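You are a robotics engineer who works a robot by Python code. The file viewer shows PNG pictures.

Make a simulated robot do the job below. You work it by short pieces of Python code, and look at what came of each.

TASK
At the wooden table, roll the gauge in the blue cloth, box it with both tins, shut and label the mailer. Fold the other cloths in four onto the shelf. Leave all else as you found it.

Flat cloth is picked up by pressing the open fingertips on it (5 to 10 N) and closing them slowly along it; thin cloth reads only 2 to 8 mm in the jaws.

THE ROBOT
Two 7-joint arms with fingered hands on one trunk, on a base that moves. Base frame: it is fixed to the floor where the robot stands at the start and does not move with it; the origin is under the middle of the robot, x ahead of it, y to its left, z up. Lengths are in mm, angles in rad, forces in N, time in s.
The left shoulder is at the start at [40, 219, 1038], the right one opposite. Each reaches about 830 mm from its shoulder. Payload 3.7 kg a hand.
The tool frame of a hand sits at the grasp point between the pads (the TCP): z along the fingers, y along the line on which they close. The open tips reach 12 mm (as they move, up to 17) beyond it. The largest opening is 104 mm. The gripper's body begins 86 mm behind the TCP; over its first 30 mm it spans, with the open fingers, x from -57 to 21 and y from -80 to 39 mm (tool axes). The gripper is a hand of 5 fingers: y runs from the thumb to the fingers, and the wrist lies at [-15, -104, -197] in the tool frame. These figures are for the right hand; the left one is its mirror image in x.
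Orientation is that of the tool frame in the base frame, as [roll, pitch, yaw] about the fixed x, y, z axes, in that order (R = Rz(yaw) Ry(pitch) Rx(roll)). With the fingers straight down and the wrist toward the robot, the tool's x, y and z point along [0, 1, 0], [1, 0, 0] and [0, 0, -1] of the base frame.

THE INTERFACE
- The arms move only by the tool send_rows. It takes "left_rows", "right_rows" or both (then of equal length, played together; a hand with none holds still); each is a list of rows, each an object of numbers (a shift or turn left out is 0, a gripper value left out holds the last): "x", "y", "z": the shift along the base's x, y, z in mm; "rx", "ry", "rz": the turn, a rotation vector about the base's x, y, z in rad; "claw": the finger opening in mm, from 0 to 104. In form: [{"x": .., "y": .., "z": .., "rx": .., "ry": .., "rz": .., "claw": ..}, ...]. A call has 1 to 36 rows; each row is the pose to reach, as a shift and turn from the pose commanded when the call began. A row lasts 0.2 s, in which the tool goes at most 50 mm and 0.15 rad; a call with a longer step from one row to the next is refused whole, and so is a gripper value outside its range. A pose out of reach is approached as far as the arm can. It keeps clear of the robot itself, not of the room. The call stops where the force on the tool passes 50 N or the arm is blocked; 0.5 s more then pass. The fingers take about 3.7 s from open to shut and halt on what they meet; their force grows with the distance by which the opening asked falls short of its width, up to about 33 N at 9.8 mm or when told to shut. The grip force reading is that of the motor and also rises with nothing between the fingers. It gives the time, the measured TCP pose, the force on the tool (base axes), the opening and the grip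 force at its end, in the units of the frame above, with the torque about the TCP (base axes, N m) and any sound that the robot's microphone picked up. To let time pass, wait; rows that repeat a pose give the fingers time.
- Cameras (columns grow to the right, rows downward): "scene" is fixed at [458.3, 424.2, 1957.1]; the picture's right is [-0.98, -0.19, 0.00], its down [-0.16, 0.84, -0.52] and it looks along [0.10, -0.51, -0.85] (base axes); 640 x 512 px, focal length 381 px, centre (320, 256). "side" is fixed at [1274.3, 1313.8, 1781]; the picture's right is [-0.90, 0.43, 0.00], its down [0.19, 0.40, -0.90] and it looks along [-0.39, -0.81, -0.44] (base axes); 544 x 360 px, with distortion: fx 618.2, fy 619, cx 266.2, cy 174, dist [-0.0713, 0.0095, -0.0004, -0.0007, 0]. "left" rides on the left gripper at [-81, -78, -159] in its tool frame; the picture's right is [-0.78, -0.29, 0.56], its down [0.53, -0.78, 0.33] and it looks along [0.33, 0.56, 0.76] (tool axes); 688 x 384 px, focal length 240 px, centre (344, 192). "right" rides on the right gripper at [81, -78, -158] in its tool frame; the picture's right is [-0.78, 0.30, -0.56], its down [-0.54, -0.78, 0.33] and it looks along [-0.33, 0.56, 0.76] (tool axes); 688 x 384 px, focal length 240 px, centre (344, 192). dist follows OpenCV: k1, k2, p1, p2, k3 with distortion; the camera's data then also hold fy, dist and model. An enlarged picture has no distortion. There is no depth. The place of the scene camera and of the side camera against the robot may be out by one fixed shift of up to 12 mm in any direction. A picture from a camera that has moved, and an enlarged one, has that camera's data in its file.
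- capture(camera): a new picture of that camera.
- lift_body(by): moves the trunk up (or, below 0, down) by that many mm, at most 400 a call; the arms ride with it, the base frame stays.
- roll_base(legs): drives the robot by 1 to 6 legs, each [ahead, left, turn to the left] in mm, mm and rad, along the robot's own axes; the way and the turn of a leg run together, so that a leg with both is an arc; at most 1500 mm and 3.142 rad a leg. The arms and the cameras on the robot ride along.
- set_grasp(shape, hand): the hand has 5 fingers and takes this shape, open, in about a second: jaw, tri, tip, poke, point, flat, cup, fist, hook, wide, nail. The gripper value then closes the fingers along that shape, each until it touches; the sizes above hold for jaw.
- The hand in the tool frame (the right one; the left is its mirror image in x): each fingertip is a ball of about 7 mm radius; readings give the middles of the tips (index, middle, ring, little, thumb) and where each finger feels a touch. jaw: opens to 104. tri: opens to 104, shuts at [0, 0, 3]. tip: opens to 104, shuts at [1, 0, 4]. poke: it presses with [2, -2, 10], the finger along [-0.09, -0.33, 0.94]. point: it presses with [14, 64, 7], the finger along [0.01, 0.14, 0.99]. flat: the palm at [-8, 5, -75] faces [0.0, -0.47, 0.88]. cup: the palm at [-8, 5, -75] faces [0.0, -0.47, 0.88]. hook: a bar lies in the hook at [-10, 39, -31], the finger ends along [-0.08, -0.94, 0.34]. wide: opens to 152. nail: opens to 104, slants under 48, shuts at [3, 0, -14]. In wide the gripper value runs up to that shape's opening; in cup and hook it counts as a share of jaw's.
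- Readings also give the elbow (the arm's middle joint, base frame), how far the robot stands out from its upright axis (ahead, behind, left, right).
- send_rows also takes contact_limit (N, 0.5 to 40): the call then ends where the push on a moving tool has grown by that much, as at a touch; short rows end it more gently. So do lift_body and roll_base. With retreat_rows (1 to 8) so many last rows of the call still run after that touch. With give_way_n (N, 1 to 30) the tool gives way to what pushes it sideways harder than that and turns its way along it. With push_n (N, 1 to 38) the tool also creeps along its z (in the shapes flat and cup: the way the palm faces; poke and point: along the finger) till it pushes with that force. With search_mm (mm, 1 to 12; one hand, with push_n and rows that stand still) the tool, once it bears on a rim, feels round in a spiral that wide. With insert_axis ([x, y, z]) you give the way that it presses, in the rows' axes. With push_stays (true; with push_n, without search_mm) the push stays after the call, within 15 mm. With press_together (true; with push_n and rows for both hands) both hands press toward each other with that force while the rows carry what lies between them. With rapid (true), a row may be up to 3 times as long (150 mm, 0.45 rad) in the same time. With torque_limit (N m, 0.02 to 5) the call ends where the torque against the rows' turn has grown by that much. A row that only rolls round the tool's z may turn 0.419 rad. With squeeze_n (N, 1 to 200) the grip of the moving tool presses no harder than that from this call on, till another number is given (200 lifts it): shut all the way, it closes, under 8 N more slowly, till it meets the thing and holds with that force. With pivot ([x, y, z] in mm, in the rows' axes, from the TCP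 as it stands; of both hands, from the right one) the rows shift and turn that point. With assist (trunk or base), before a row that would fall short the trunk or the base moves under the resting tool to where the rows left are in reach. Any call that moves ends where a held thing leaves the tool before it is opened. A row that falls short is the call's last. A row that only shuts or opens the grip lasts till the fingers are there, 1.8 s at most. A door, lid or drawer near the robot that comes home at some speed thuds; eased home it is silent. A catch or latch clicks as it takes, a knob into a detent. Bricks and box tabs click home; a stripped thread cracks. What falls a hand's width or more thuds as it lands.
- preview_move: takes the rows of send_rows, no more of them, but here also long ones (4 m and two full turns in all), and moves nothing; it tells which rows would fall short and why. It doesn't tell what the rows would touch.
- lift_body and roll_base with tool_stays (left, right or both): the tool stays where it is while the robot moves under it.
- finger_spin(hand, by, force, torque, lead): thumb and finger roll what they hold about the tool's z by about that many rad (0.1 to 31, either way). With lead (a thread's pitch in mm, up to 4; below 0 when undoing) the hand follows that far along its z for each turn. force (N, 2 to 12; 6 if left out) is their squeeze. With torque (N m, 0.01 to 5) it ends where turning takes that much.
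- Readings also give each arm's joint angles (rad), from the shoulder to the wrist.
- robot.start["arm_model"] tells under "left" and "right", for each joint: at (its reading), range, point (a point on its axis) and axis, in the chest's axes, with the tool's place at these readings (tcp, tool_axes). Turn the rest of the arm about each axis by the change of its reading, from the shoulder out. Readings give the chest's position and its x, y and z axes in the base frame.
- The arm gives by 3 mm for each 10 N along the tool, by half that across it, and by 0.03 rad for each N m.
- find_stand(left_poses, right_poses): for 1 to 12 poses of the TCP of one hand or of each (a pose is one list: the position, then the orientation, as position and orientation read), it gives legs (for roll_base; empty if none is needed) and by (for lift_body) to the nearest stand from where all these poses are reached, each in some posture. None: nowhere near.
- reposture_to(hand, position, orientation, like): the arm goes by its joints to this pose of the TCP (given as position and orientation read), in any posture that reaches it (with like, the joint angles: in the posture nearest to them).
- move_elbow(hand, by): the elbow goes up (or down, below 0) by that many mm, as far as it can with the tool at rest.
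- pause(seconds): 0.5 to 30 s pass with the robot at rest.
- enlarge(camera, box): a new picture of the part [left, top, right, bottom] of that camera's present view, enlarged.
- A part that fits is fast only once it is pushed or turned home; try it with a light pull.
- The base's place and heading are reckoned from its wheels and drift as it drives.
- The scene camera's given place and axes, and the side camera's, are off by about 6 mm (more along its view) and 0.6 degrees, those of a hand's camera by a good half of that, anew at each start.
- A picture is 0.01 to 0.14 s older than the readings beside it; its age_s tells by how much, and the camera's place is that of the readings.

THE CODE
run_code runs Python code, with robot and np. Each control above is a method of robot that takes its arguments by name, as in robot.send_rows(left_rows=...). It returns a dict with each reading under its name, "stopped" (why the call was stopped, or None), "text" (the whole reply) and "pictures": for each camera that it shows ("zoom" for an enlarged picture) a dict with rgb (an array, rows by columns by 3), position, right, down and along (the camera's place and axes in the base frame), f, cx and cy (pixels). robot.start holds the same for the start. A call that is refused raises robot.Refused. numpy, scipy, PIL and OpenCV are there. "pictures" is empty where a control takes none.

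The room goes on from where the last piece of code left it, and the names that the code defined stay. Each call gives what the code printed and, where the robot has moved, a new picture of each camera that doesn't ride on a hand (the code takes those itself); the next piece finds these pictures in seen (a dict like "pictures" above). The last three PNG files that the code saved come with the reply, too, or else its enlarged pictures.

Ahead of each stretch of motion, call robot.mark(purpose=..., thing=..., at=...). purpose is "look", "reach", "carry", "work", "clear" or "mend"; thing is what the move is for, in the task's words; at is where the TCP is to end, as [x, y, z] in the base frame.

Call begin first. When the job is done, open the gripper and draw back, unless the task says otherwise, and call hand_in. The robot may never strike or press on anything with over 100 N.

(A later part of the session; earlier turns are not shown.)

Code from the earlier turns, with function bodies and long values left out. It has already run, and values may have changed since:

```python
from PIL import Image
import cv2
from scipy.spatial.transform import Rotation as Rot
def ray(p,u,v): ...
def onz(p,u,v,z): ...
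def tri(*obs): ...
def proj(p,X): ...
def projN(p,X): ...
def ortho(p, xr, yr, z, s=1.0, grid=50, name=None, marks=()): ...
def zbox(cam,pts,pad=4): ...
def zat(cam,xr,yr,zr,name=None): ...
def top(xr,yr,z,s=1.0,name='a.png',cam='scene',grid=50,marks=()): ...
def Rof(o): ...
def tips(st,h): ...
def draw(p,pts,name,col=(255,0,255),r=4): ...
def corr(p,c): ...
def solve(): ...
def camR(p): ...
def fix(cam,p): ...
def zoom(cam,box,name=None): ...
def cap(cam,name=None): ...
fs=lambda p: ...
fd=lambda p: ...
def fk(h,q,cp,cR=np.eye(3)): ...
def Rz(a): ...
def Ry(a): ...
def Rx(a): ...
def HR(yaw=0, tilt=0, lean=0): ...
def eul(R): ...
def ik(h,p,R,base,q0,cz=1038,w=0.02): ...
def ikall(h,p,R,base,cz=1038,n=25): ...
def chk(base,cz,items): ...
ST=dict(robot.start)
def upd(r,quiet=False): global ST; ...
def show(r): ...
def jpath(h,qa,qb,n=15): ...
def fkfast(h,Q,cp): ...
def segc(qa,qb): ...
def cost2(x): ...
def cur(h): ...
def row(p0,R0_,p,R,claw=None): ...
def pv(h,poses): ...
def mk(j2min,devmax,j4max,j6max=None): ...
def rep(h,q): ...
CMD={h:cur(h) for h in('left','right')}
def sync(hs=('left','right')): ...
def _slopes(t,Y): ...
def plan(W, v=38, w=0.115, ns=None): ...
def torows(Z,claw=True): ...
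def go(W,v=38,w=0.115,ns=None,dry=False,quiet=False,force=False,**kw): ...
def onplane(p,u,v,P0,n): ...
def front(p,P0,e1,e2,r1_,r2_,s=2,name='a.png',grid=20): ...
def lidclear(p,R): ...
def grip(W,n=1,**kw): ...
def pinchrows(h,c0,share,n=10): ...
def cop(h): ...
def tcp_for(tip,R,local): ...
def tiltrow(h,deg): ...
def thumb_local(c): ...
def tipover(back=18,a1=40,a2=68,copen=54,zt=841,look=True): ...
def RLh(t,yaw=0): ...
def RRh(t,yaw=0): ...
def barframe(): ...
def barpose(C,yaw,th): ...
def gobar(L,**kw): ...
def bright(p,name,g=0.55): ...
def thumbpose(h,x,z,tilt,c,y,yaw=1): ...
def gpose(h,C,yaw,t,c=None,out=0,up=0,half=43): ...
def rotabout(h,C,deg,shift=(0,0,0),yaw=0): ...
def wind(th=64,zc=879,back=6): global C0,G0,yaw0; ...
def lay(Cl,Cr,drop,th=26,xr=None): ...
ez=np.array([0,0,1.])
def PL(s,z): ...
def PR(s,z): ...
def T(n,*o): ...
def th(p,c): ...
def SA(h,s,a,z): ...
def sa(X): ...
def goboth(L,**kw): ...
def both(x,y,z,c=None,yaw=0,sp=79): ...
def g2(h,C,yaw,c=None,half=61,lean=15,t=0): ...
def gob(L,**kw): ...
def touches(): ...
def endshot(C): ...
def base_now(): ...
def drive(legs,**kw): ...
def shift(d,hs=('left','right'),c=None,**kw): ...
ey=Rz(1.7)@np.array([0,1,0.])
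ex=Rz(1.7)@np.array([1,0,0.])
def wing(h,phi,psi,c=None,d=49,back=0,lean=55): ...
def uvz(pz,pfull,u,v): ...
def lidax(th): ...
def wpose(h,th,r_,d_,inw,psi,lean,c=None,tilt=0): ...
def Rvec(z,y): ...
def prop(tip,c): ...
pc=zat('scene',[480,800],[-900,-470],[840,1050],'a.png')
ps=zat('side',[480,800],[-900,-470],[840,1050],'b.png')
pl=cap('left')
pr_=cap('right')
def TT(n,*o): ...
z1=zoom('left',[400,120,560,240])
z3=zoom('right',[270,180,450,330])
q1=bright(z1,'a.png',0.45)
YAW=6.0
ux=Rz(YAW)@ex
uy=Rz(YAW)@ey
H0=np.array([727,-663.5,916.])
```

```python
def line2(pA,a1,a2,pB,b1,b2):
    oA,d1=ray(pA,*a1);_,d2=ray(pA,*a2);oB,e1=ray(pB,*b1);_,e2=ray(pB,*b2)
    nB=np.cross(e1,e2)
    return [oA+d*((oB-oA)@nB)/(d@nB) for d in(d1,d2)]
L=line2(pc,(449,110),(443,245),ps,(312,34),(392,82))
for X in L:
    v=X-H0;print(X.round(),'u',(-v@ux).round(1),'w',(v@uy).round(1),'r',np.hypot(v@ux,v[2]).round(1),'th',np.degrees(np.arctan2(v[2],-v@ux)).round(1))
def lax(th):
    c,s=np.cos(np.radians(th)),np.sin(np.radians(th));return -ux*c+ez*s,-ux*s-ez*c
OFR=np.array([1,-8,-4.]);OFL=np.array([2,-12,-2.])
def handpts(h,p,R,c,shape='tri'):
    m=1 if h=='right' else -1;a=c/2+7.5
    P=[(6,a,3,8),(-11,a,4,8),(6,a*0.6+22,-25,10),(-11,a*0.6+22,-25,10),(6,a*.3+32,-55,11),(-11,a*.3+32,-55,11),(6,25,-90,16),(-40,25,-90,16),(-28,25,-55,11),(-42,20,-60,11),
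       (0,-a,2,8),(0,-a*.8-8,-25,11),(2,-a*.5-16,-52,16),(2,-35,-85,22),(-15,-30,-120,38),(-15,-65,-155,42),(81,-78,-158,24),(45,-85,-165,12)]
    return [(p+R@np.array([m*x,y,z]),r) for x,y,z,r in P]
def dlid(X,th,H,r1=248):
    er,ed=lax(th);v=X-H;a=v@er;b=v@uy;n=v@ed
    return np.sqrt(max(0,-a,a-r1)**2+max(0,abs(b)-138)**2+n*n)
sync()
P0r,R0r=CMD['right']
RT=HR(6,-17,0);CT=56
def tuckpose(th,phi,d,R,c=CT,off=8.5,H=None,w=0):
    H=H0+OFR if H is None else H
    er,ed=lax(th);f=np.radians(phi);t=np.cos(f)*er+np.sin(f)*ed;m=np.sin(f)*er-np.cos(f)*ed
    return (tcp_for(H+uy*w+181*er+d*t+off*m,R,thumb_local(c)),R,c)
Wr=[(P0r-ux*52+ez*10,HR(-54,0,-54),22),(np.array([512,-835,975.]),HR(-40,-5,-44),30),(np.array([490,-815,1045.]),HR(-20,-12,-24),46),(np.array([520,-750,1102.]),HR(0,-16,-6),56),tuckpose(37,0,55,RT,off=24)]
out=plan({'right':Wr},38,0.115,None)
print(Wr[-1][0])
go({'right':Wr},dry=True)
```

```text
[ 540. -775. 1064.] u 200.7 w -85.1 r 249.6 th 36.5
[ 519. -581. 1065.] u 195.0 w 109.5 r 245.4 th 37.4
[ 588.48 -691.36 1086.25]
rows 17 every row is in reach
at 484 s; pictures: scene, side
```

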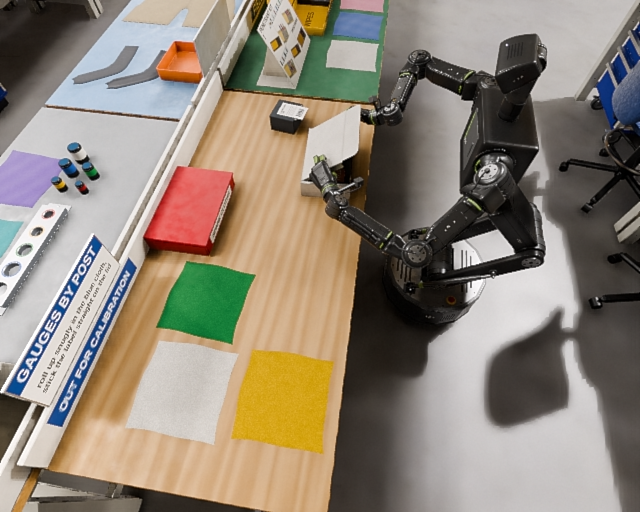

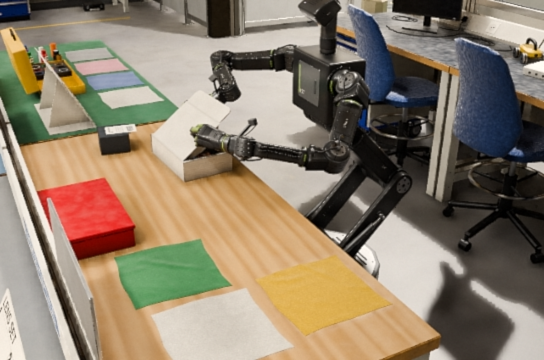

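```python
def poses(h,W,**k):
    out=plan({h:W},k.get('v',38),k.get('w',0.115),k.get('ns'))[h];p0,R0_=CMD[h]
    return [(p0+z[:3],Rot.from_rotvec(z[3:6]).as_matrix()@R0_,z[6]) for z in out]
for p,R,c in poses('right',Wr):
    ds=[dlid(X,37,H0+OFR)-r for X,r in handpts('right',p,R,c)]
    print(p.round(),round(c),'min clr %.0f'%min(ds),int(np.argmin(ds)))
```

```text
[ 590. -825.  941.] 11 min clr 52 16
[ 563. -828.  947.] 22 min clr 65 2
[ 542. -831.  955.] 25 min clr 67 2
[ 524. -834.  964.] 27 min clr 66 2
[ 512. -835.  975.] 30 min clr 60 4
[ 505. -834.  987.] 33 min clr 50 2
[ 499. -831. 1001.] 36 min clr 38 2
[ 494. -827. 1016.] 40 min clr 27 2
[ 491. -821. 1030.] 43 min clr 21 2
[ 490. -815. 1045.] 46 min clr 21 0
[ 493. -805. 1062.] 48 min clr 15 0
[ 499. -788. 1081.] 51 min clr 18 1
[ 509. -769. 1096.] 54 min clr 30 1
[ 520. -750. 1102.] 56 min clr 40 1
[ 541. -729. 1098.] 56 min clr 30 10
[ 569. -706. 1091.] 56 min clr 10 10
[ 588. -691. 1086.] 56 min clr 16 10
at 484 s; pictures: none, as the robot has not moved
```

```python
robot.mark(purpose='reach',thing='mailer tuck flap',at=[float(x) for x in Wr[-1][0]])
r=go({'right':[(P0r,R0r,22)]+Wr})
pr_=cap('right');pl=cap('left')
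Image.fromarray(pl['rgb']).resize((1376,768),Image.LANCZOS).save('a.png')
Image.fromarray(pr_['rgb']).resize((1376,768),Image.LANCZOS).save('b.png')
ps=zat('side',[480,800],[-900,-470],[840,1100],'c.png')
```

```text
t 489.0 stopped: None base [46.4, -687.3, -0.011] chest [48.3, -685.9, 1106.4]
  left [622.9, -576.5, 961.7] [2.328, 0.602, 0.523] F [0.6, 0.0, 3.1] w 42.3 0.8 q [ 0.87  0.76 -0.76  1.43  2.26 -0.73 -0.59] elb [282.9, -262.1, 962.9]
  right [589.6, -692.1, 1087.7] [2.841, -0.003, 1.68] F [-0.1, 0.3, -0.5] w 54.6 0.0 q [ 1.92  0.38 -1.53  1.78  1.01 -1.4   1.33] elb [365.0, -1010.1, 1212.2]
  | left_touch: [[-8.8, 23.2, 6.4], [9.3, 24.0, 6.2], -, -, [-1.4, -23.7, 5.8]]
  | right joints allow a turn about the tool's z of: [2.094, -2.618]
at 489 s; pictures: scene, side, a.png, b.png, c.png
```

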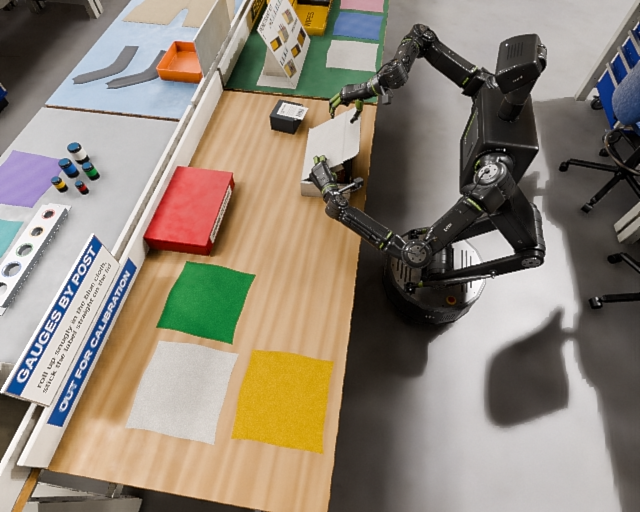

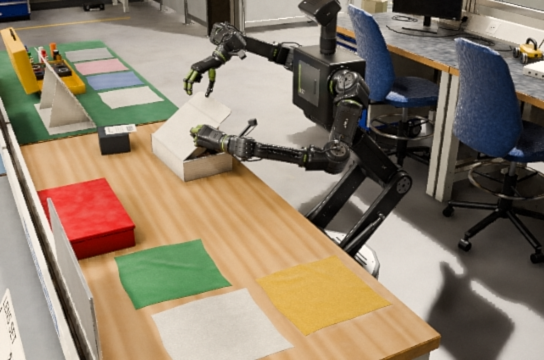

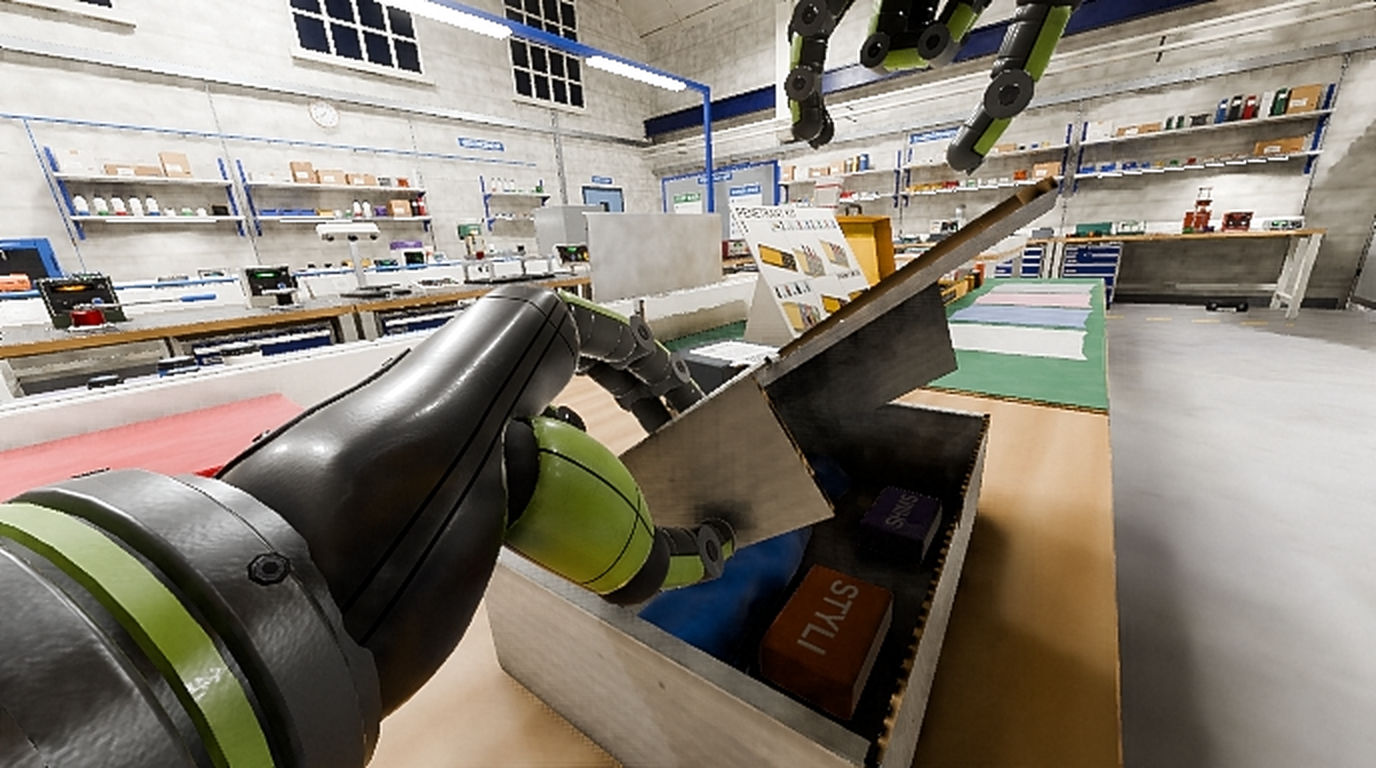

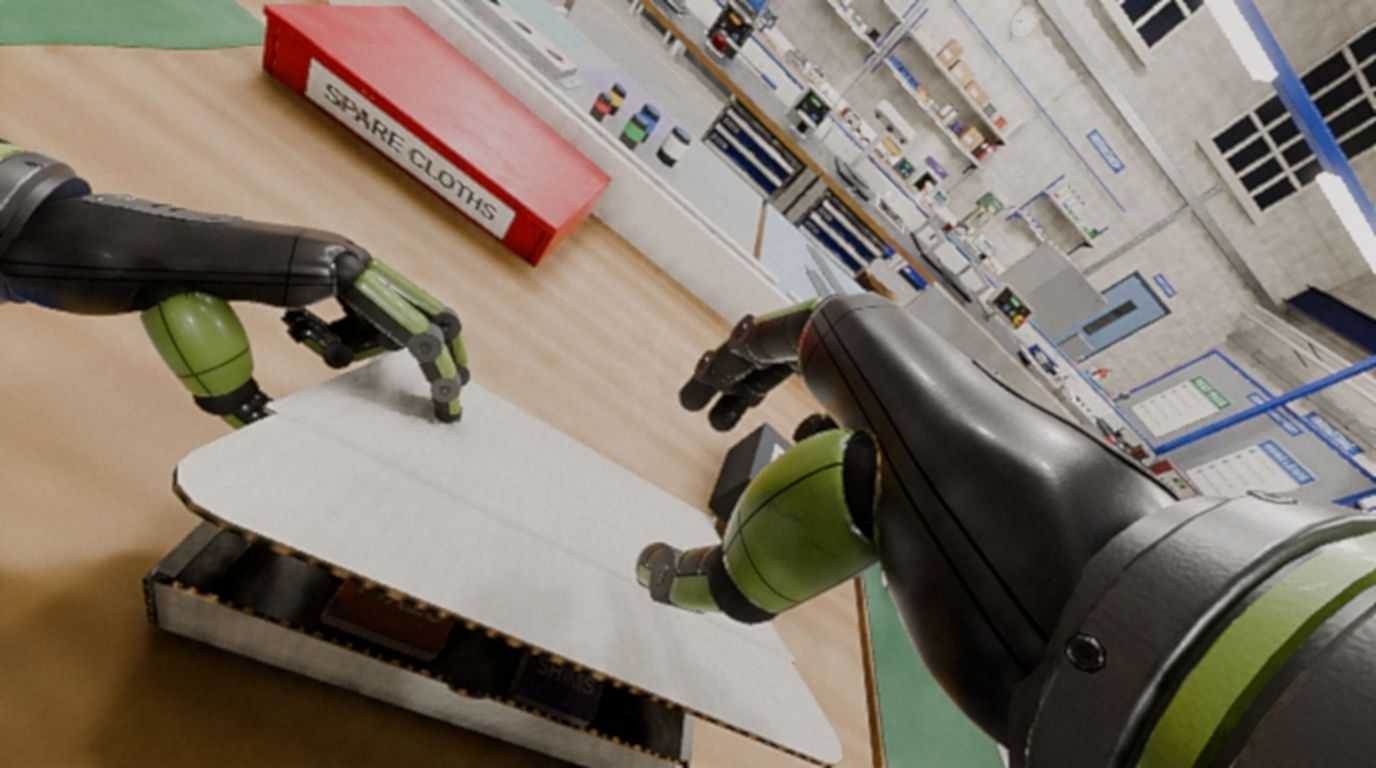

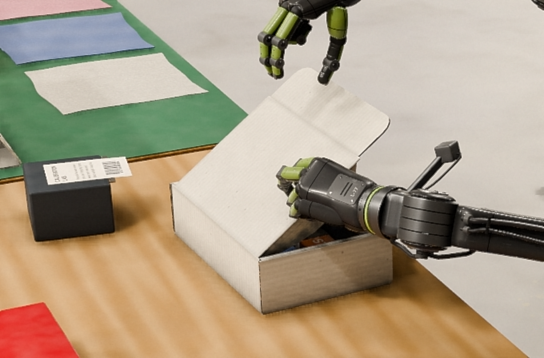

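```python
def boxlines(H,th,phi,yaw=None):
    uxx,uyy=(ux,uy) if yaw is None else (Rz(yaw)@ex,Rz(yaw)@ey)
    c,s=np.cos(np.radians(th)),np.sin(np.radians(th));er,ed=-uxx*c+ez*s,-uxx*s-ez*c
    f=np.radians(phi);t=np.cos(f)*er+np.sin(f)*ed
    C=H+181*er;Ls=[]
    Ls+=[(H+uyy*139,H-uyy*139),(H+uyy*139,C+uyy*139),(H-uyy*139,C-uyy*139),(C+uyy*139,C-uyy*139),(C+uyy*135,C+uyy*135+t*45),(C-uyy*135,C-uyy*135+t*45),(C+uyy*112+t*66,C-uyy*112+t*66)]
    Fm=H-uxx*187
    Ls+=[(Fm+uyy*148,Fm-uyy*148),(Fm+uyy*148,H+uyy*148),(Fm-uyy*148,H-uyy*148),(Fm+uyy*148,Fm+uyy*148-ez*76),(Fm-uyy*148,Fm-uyy*148-ez*76),(H+uyy*148,H+uyy*148-ez*76)]
    return Ls
def overlay(p,Ls,name,s=2,g=1.0,pts=()):
    im=((p['rgb'].astype(float)/255)**g*255).astype(np.uint8);im=np.ascontiguousarray(np.array(Image.fromarray(im).resize((im.shape[1]*s,im.shape[0]*s),Image.LANCZOS)))
    for A,B in Ls:
        Q=[proj(p,A+(B-A)*k/8)*s for k in range(9) if (A+(B-A)*k/8-p['position'])@p['along']>15]
        for a,b in zip(Q[:-1],Q[1:]): cv2.line(im,tuple(int(round(x)) for x in a),tuple(int(round(x)) for x in b),(255,0,255),1,cv2.LINE_AA)
    for X in pts: cv2.circle(im,tuple(int(round(x)) for x in proj(p,X)*s),4,(0,255,255),1)
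    Image.fromarray(im).save(name)
overlay(pr_,boxlines(H0+OFR,35,0),'a.png',pts=tips(ST,'right')[[0,1,4]])
overlay(pl,boxlines(H0+OFL,35,0),'b.png',pts=tips(ST,'right')[[0,1,4]]-OFR+OFL)
overlay(ps,boxlines(H0,35,0),'c.png',pts=tips(ST,'right')[[0,1,4]]-OFR)
```

```text
at 489 s; pictures: a.png, b.png, c.png
```

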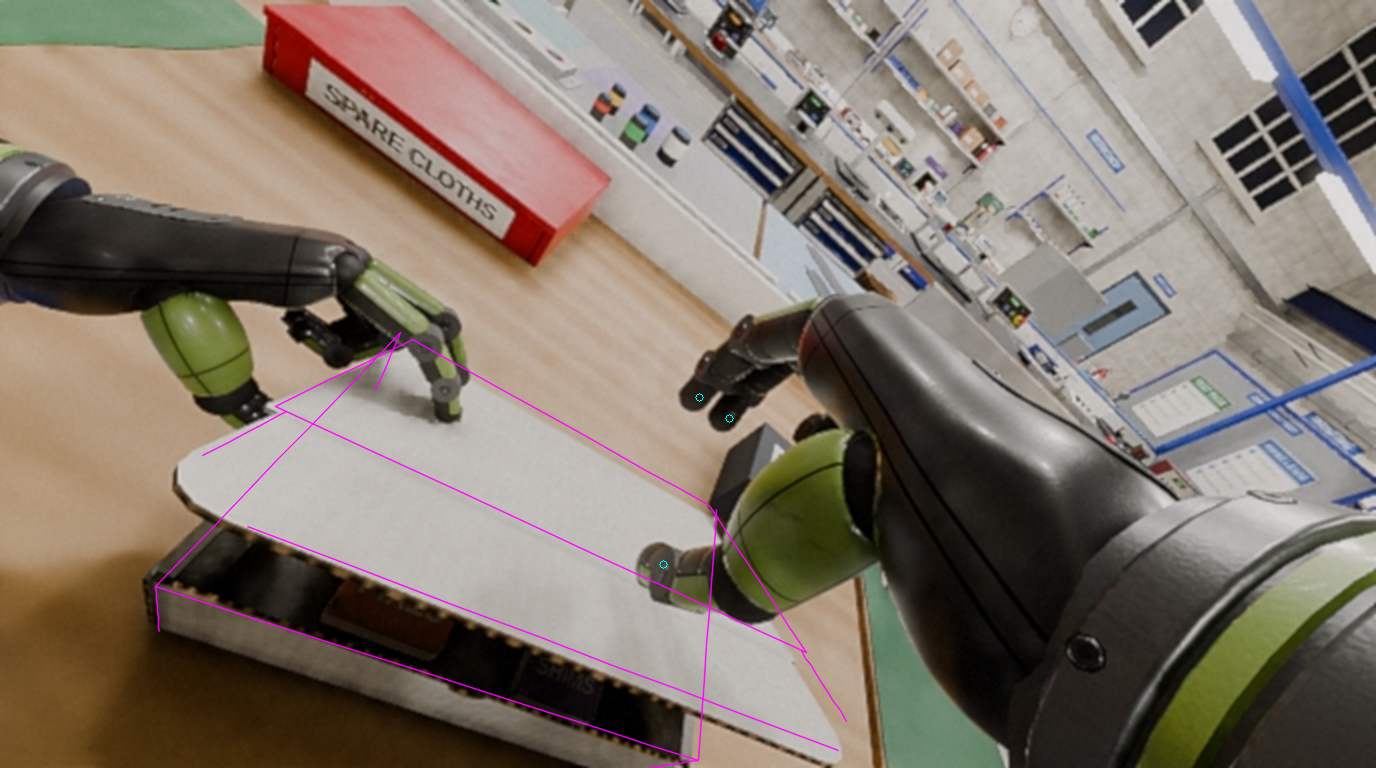

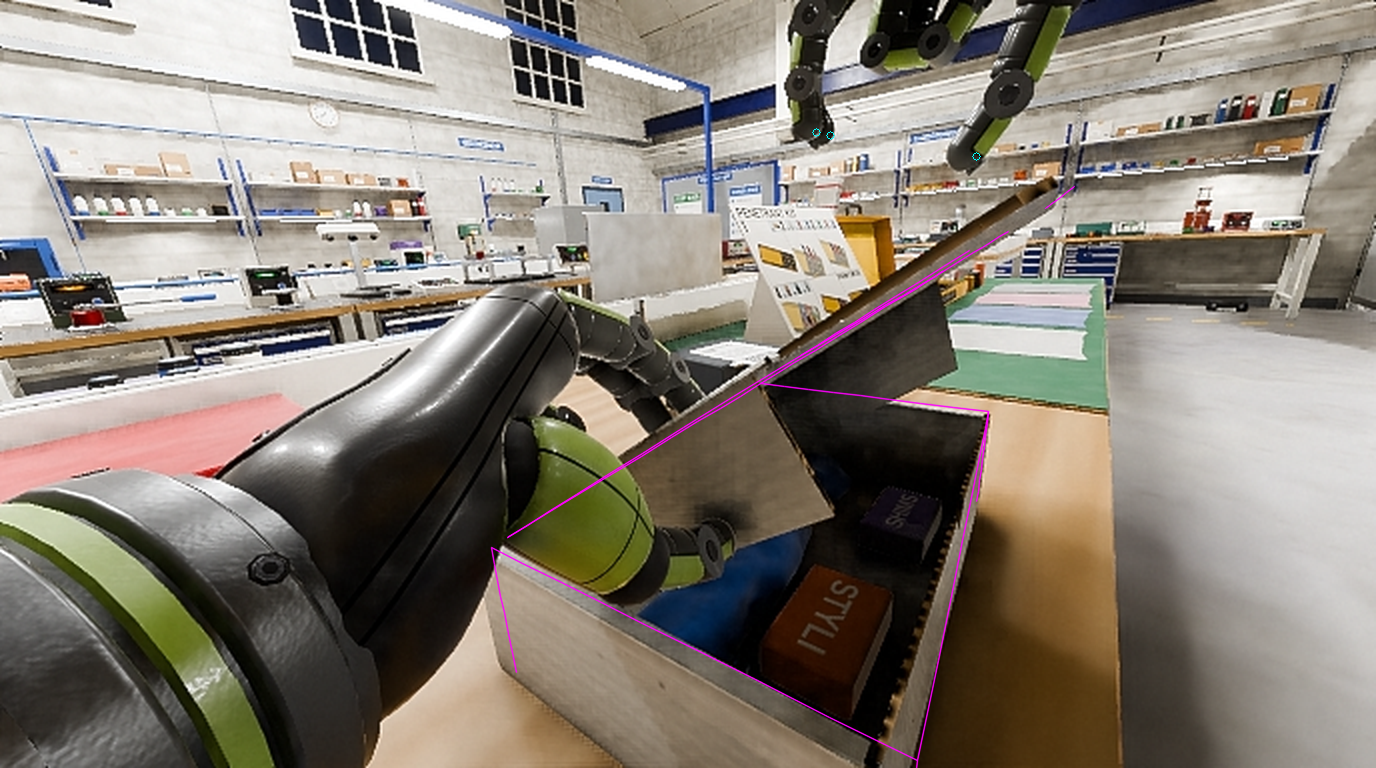

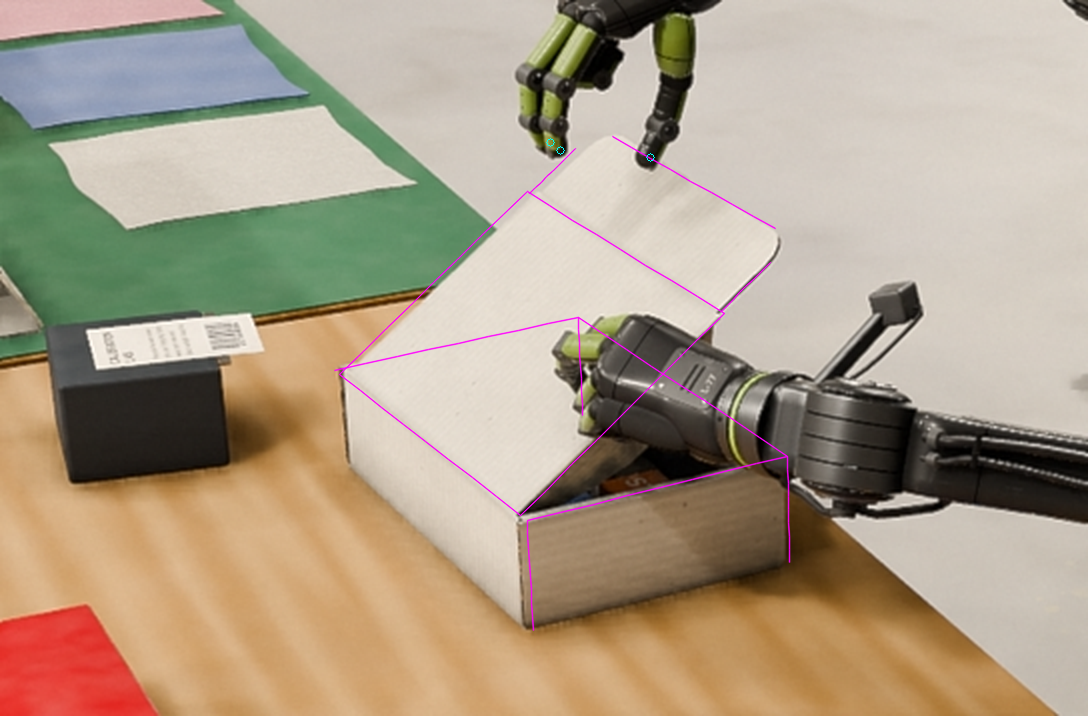

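```python
HR_=H0+OFR+np.array([-3,0,0.])
W=[tuckpose(34.5,ph,d,HR(6,tl,0),H=HR_) for ph,d,tl in[(0,55,-17),(20,53,-17),(40,51,-17),(60,49,-17)]]
robot.mark(purpose='work',thing='mailer tuck flap',at=[float(x) for x in W[-1][0]])
r=go({'right':[(p,R,None) for p,R,c in W]},v=12)
pr_=cap('right');pl=cap('left');ps=zat('side',[480,800],[-900,-470],[840,1100])
overlay(pr_,boxlines(H0+OFR,34.5,60),'a.png',pts=tips(ST,'right')[[0,1,4]])
overlay(pl,boxlines(H0+OFL,34.5,60),'b.png',pts=tips(ST,'right')[[0,1,4]]-OFR+OFL)
overlay(ps,boxlines(H0,34.5,60),'c.png',pts=tips(ST,'right')[[0,1,4]]-OFR)
```

```text
t 490.8 stopped: stopped in row 8 (left hand): the held thing left the tool; the commanded pose is now the measured one base [46.4, -687.3, -0.011] chest [48.5, -685.7, 1106.6]
  left [623.2, -576.1, 959.7] [2.334, 0.603, 0.526] F [0.4, 0.6, -0.1] w 84.6 0.1 q [ 0.87  0.76 -0.76  1.43  2.26 -0.73 -0.59] elb [282.9, -262.1, 962.9]
  right [560.4, -696.3, 1030.1] [2.845, -0.005, 1.68] F [0.3, 0.7, 0.9] w 55.4 0.2 q [ 1.85  0.42 -1.6   1.96  0.9  -1.42  1.49] elb [368.0, -1021.9, 1189.1]
  | left_touch: [-, -, -, -, [-2.5, -49.9, 7.2]]
  | right_touch: [-, -, -, -, [4.4, -41.5, 12.4]]
  | right joints allow a turn about the tool's z of: [1.92, -3.84]
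  | stopped in row 8 (left hand): the held thing left the tool; the commanded pose is now the measured one
at 491 s; pictures: scene, side, a.png, b.png, c.png
```

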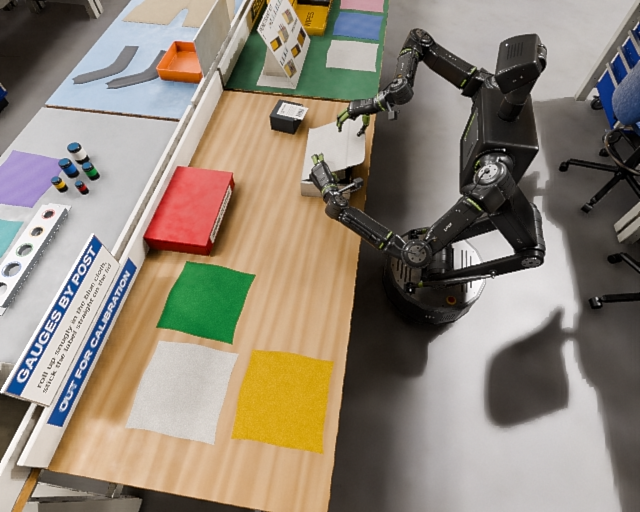

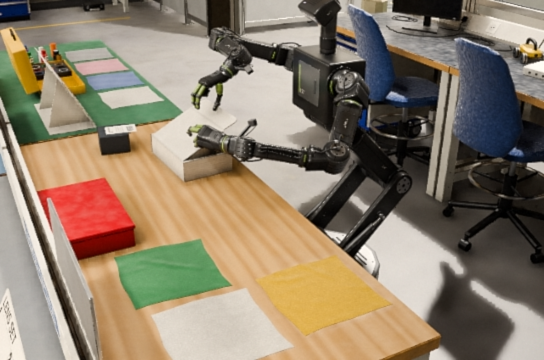

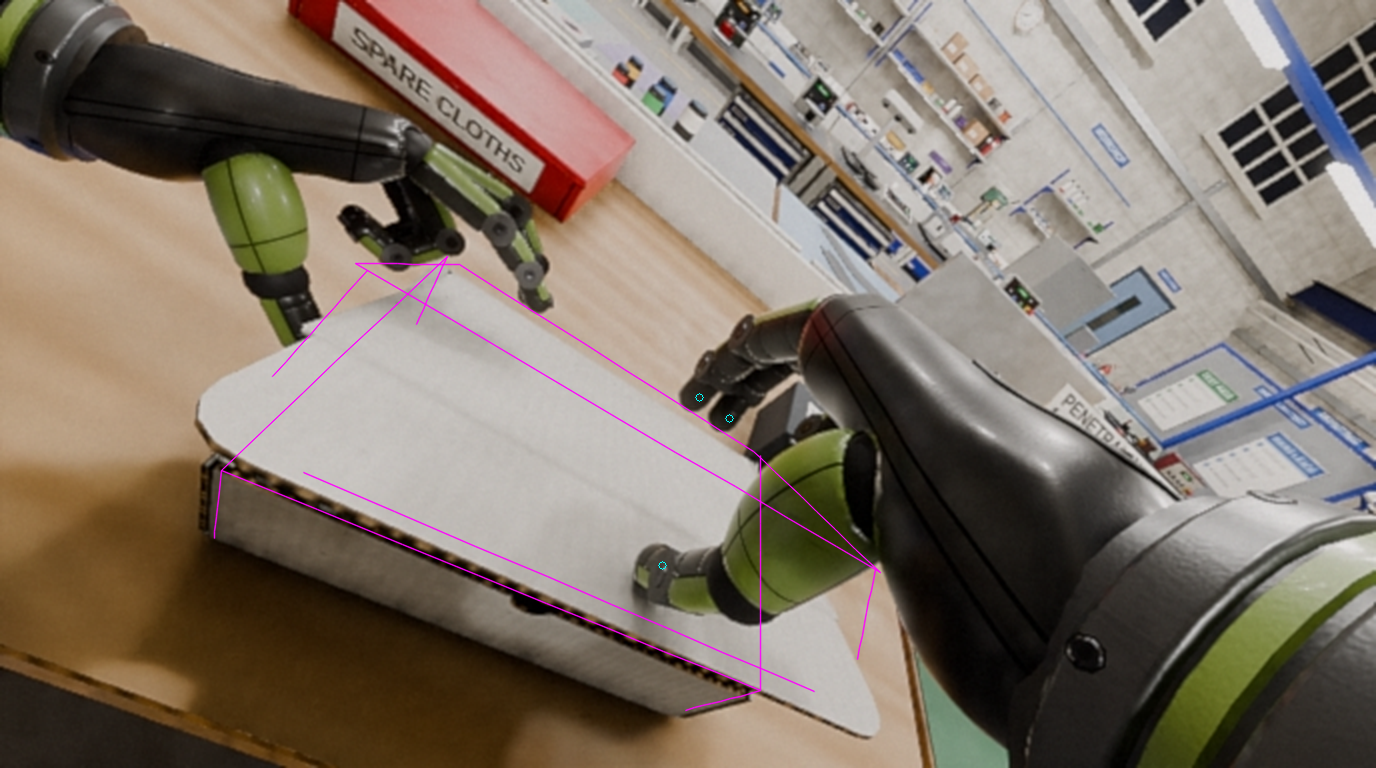

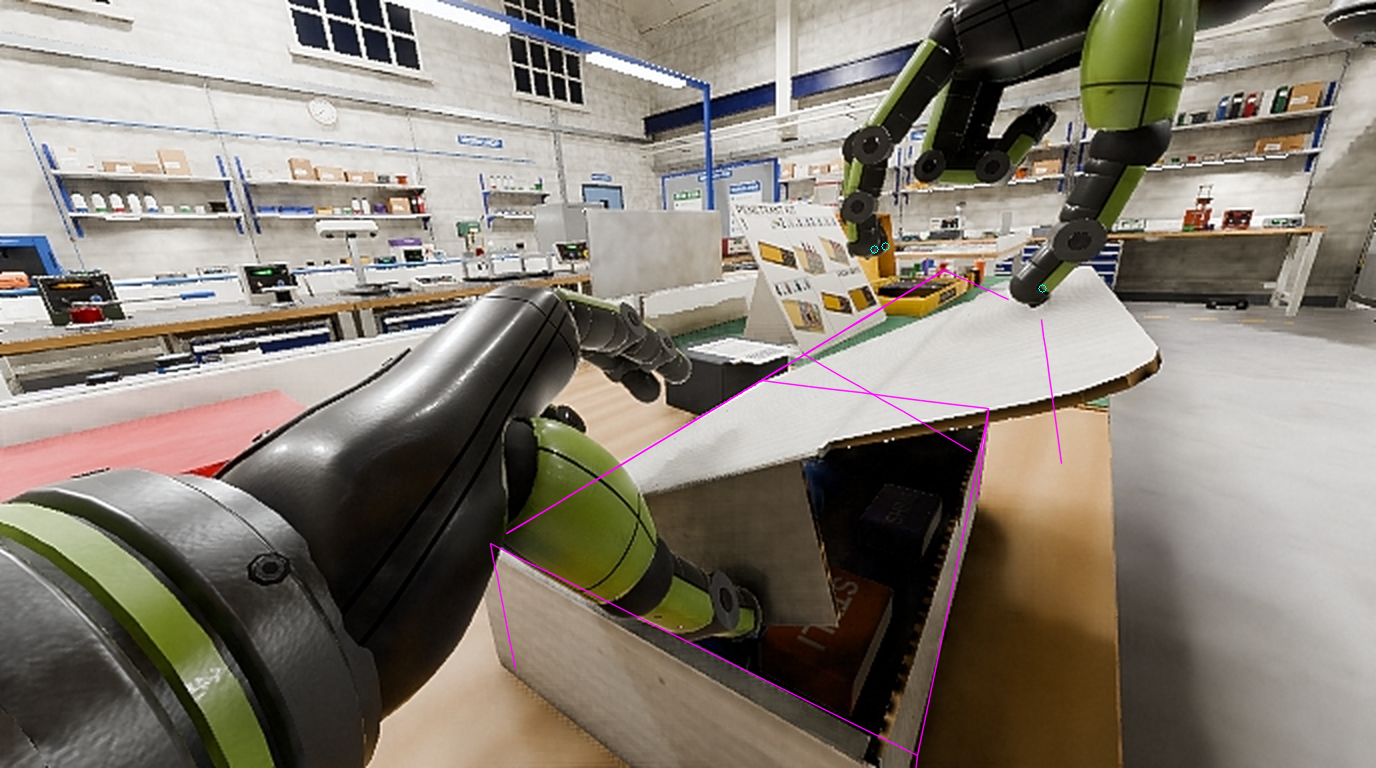

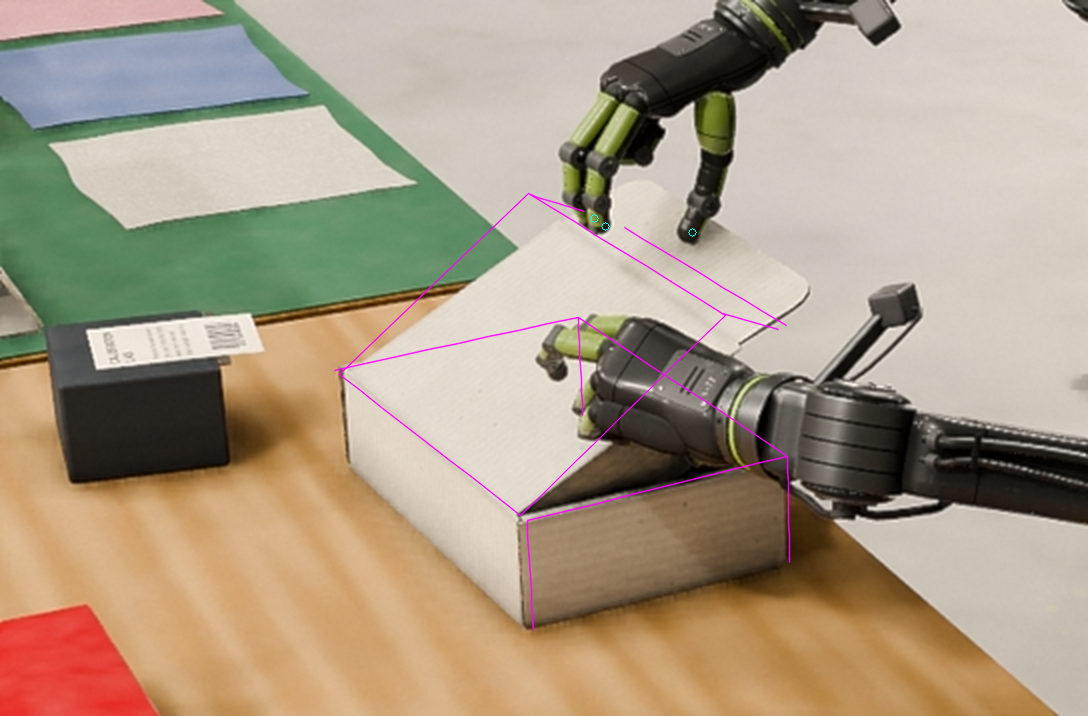

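```python
sync()
pL,RL=CMD['left'];tl=tips(ST,'left')[4];print(tl, tips(ST,'right')[4])
er,ed=lax(32);tgt=H0+OFL+uy*(139-18)+er*135+ed*22.5;print(tgt)
WL=[(pL+np.array([1,-11,15.]),RL,None),(pL+tgt-tl,RL,None),(pL+tgt-tl,RL,None)]
pR,RR=CMD['right']
WR=[(pR,RR,None),tuckpose(32,33,50,HR(6,-17,0),H=HR_)[:2]+(None,),tuckpose(32,58,48,HR(6,-17,0),H=HR_)[:2]+(None,)]
print([w[0].round() for w in WR])
robot.mark(purpose='mend',thing='mailer tuck flap',at=[float(x) for x in WR[-1][0]])
r=go({'left':WL,'right':WR},v=10)
def look3(th,phi):
    global pr_,pl,ps
    pr_=cap('right');pl=cap('left');ps=zat('side',[480,800],[-900,-470],[840,1100])
    overlay(pr_,boxlines(H0+OFR,th,phi),'a.png',pts=tips(ST,'right')[[0,1,4]])
    overlay(pl,boxlines(H0+OFL,th,phi),'b.png',pts=tips(ST,'right')[[0,1,4]]-OFR+OFL)
    overlay(ps,boxlines(H0,th,phi),'c.png',pts=tips(ST,'right')[[0,1,4]]-OFR)
look3(32,58)
```

```text
[ 585.15 -555.32  925.65] [ 526.86 -699.61 1017.19]
[ 587.52 -572.53  966.46]
[array([ 560., -696., 1030.]), array([ 556., -695., 1029.]), array([ 559., -695., 1008.])]
t 493.1 stopped: None base [46.4, -687.3, -0.011] chest [48.8, -685.9, 1106.7]
  left [626.4, -593.9, 999.3] [2.325, 0.599, 0.521] F [0.5, 1.3, -7.9] w 83.7 0.0 q [ 0.96  0.75 -0.8   1.47  2.2  -0.7  -0.46] elb [296.1, -264.1, 979.0]
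  right [560.2, -696.5, 1010.4] [2.85, -0.002, 1.676] F [0.0, -2.6, 6.2] w 56.0 0.0 q [ 1.81  0.42 -1.62  1.97  0.86 -1.43  1.52] elb [370.9, -1021.1, 1177.8]
  | left_touch: [-, -, -, -, [-1.6, -44.3, 3.1]]
  | right_touch: [-, -, -, -, [1.3, -41.3, 12.3]]
  | left joints allow a turn about the tool's z of: [1.396, -0.349]
  | right joints allow a turn about the tool's z of: [1.92, -3.84]
at 493 s; pictures: scene, side, a.png, b.png, c.png
```

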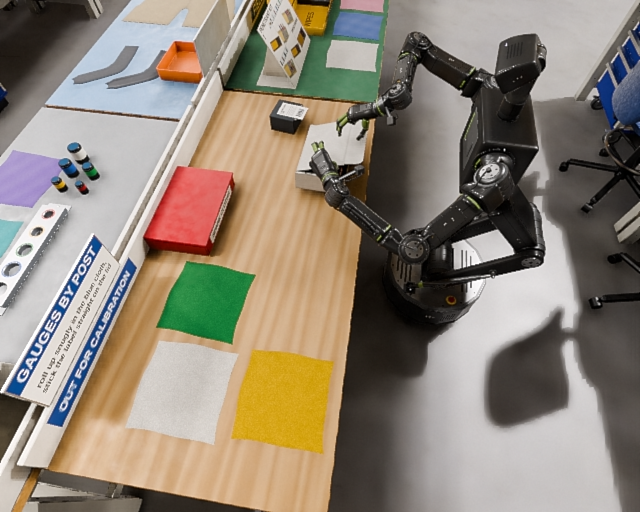

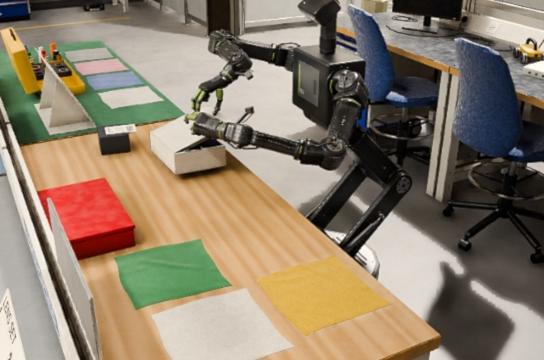

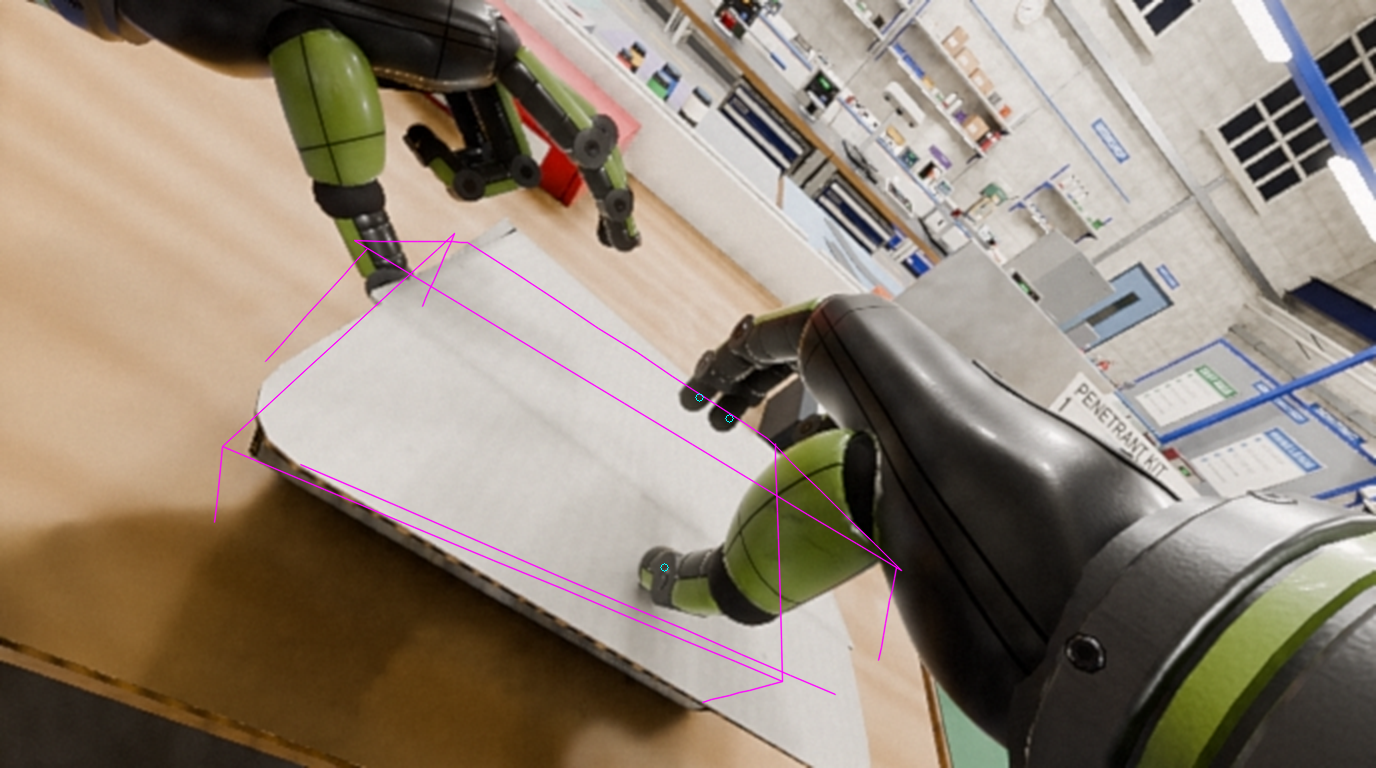

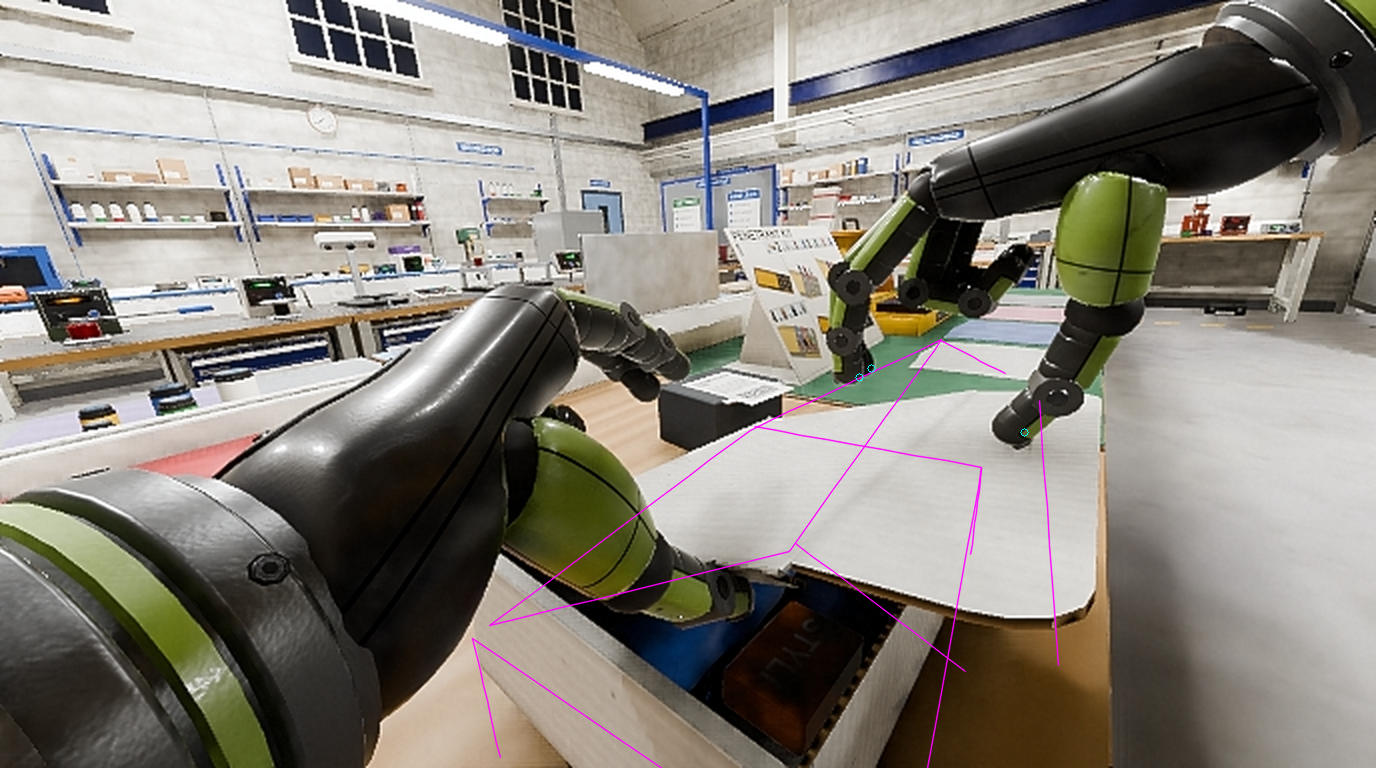

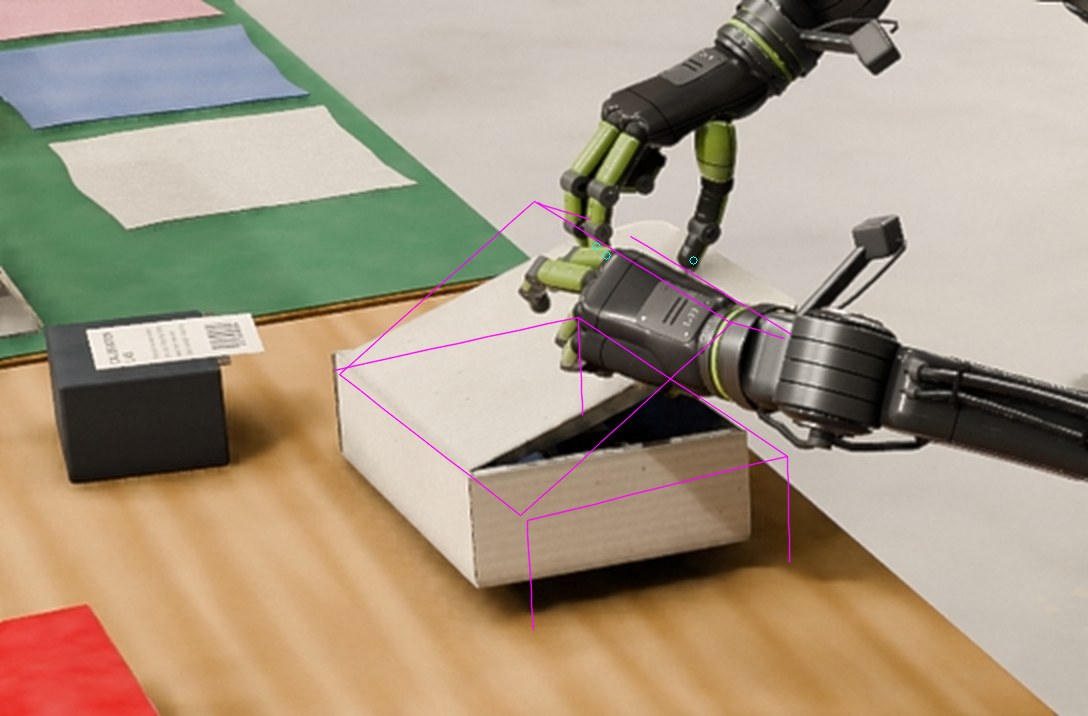

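```python
pc=zat('scene',[480,800],[-900,-470],[840,1050],'a.png')
ps=zat('side',[480,800],[-900,-470],[840,1050],'b.png')
z1=zoom('left',[290,200,560,384]);q1=bright(z1,'c.png',0.6)
for h in('left','right'): print(h,tips(ST,h).round())
```

```text
left [[ 654. -620. 1031.]
 [ 667. -612. 1021.]
 [ 638. -536. 1012.]
 [ 645. -524. 1010.]
 [ 593. -577.  967.]]
right [[ 594. -684. 1016.]
 [ 595. -701. 1017.]
 [ 540. -723. 1061.]
 [ 538. -735. 1068.]
 [ 527. -701.  997.]]
at 493 s; pictures: a.png, b.png, c.png
```

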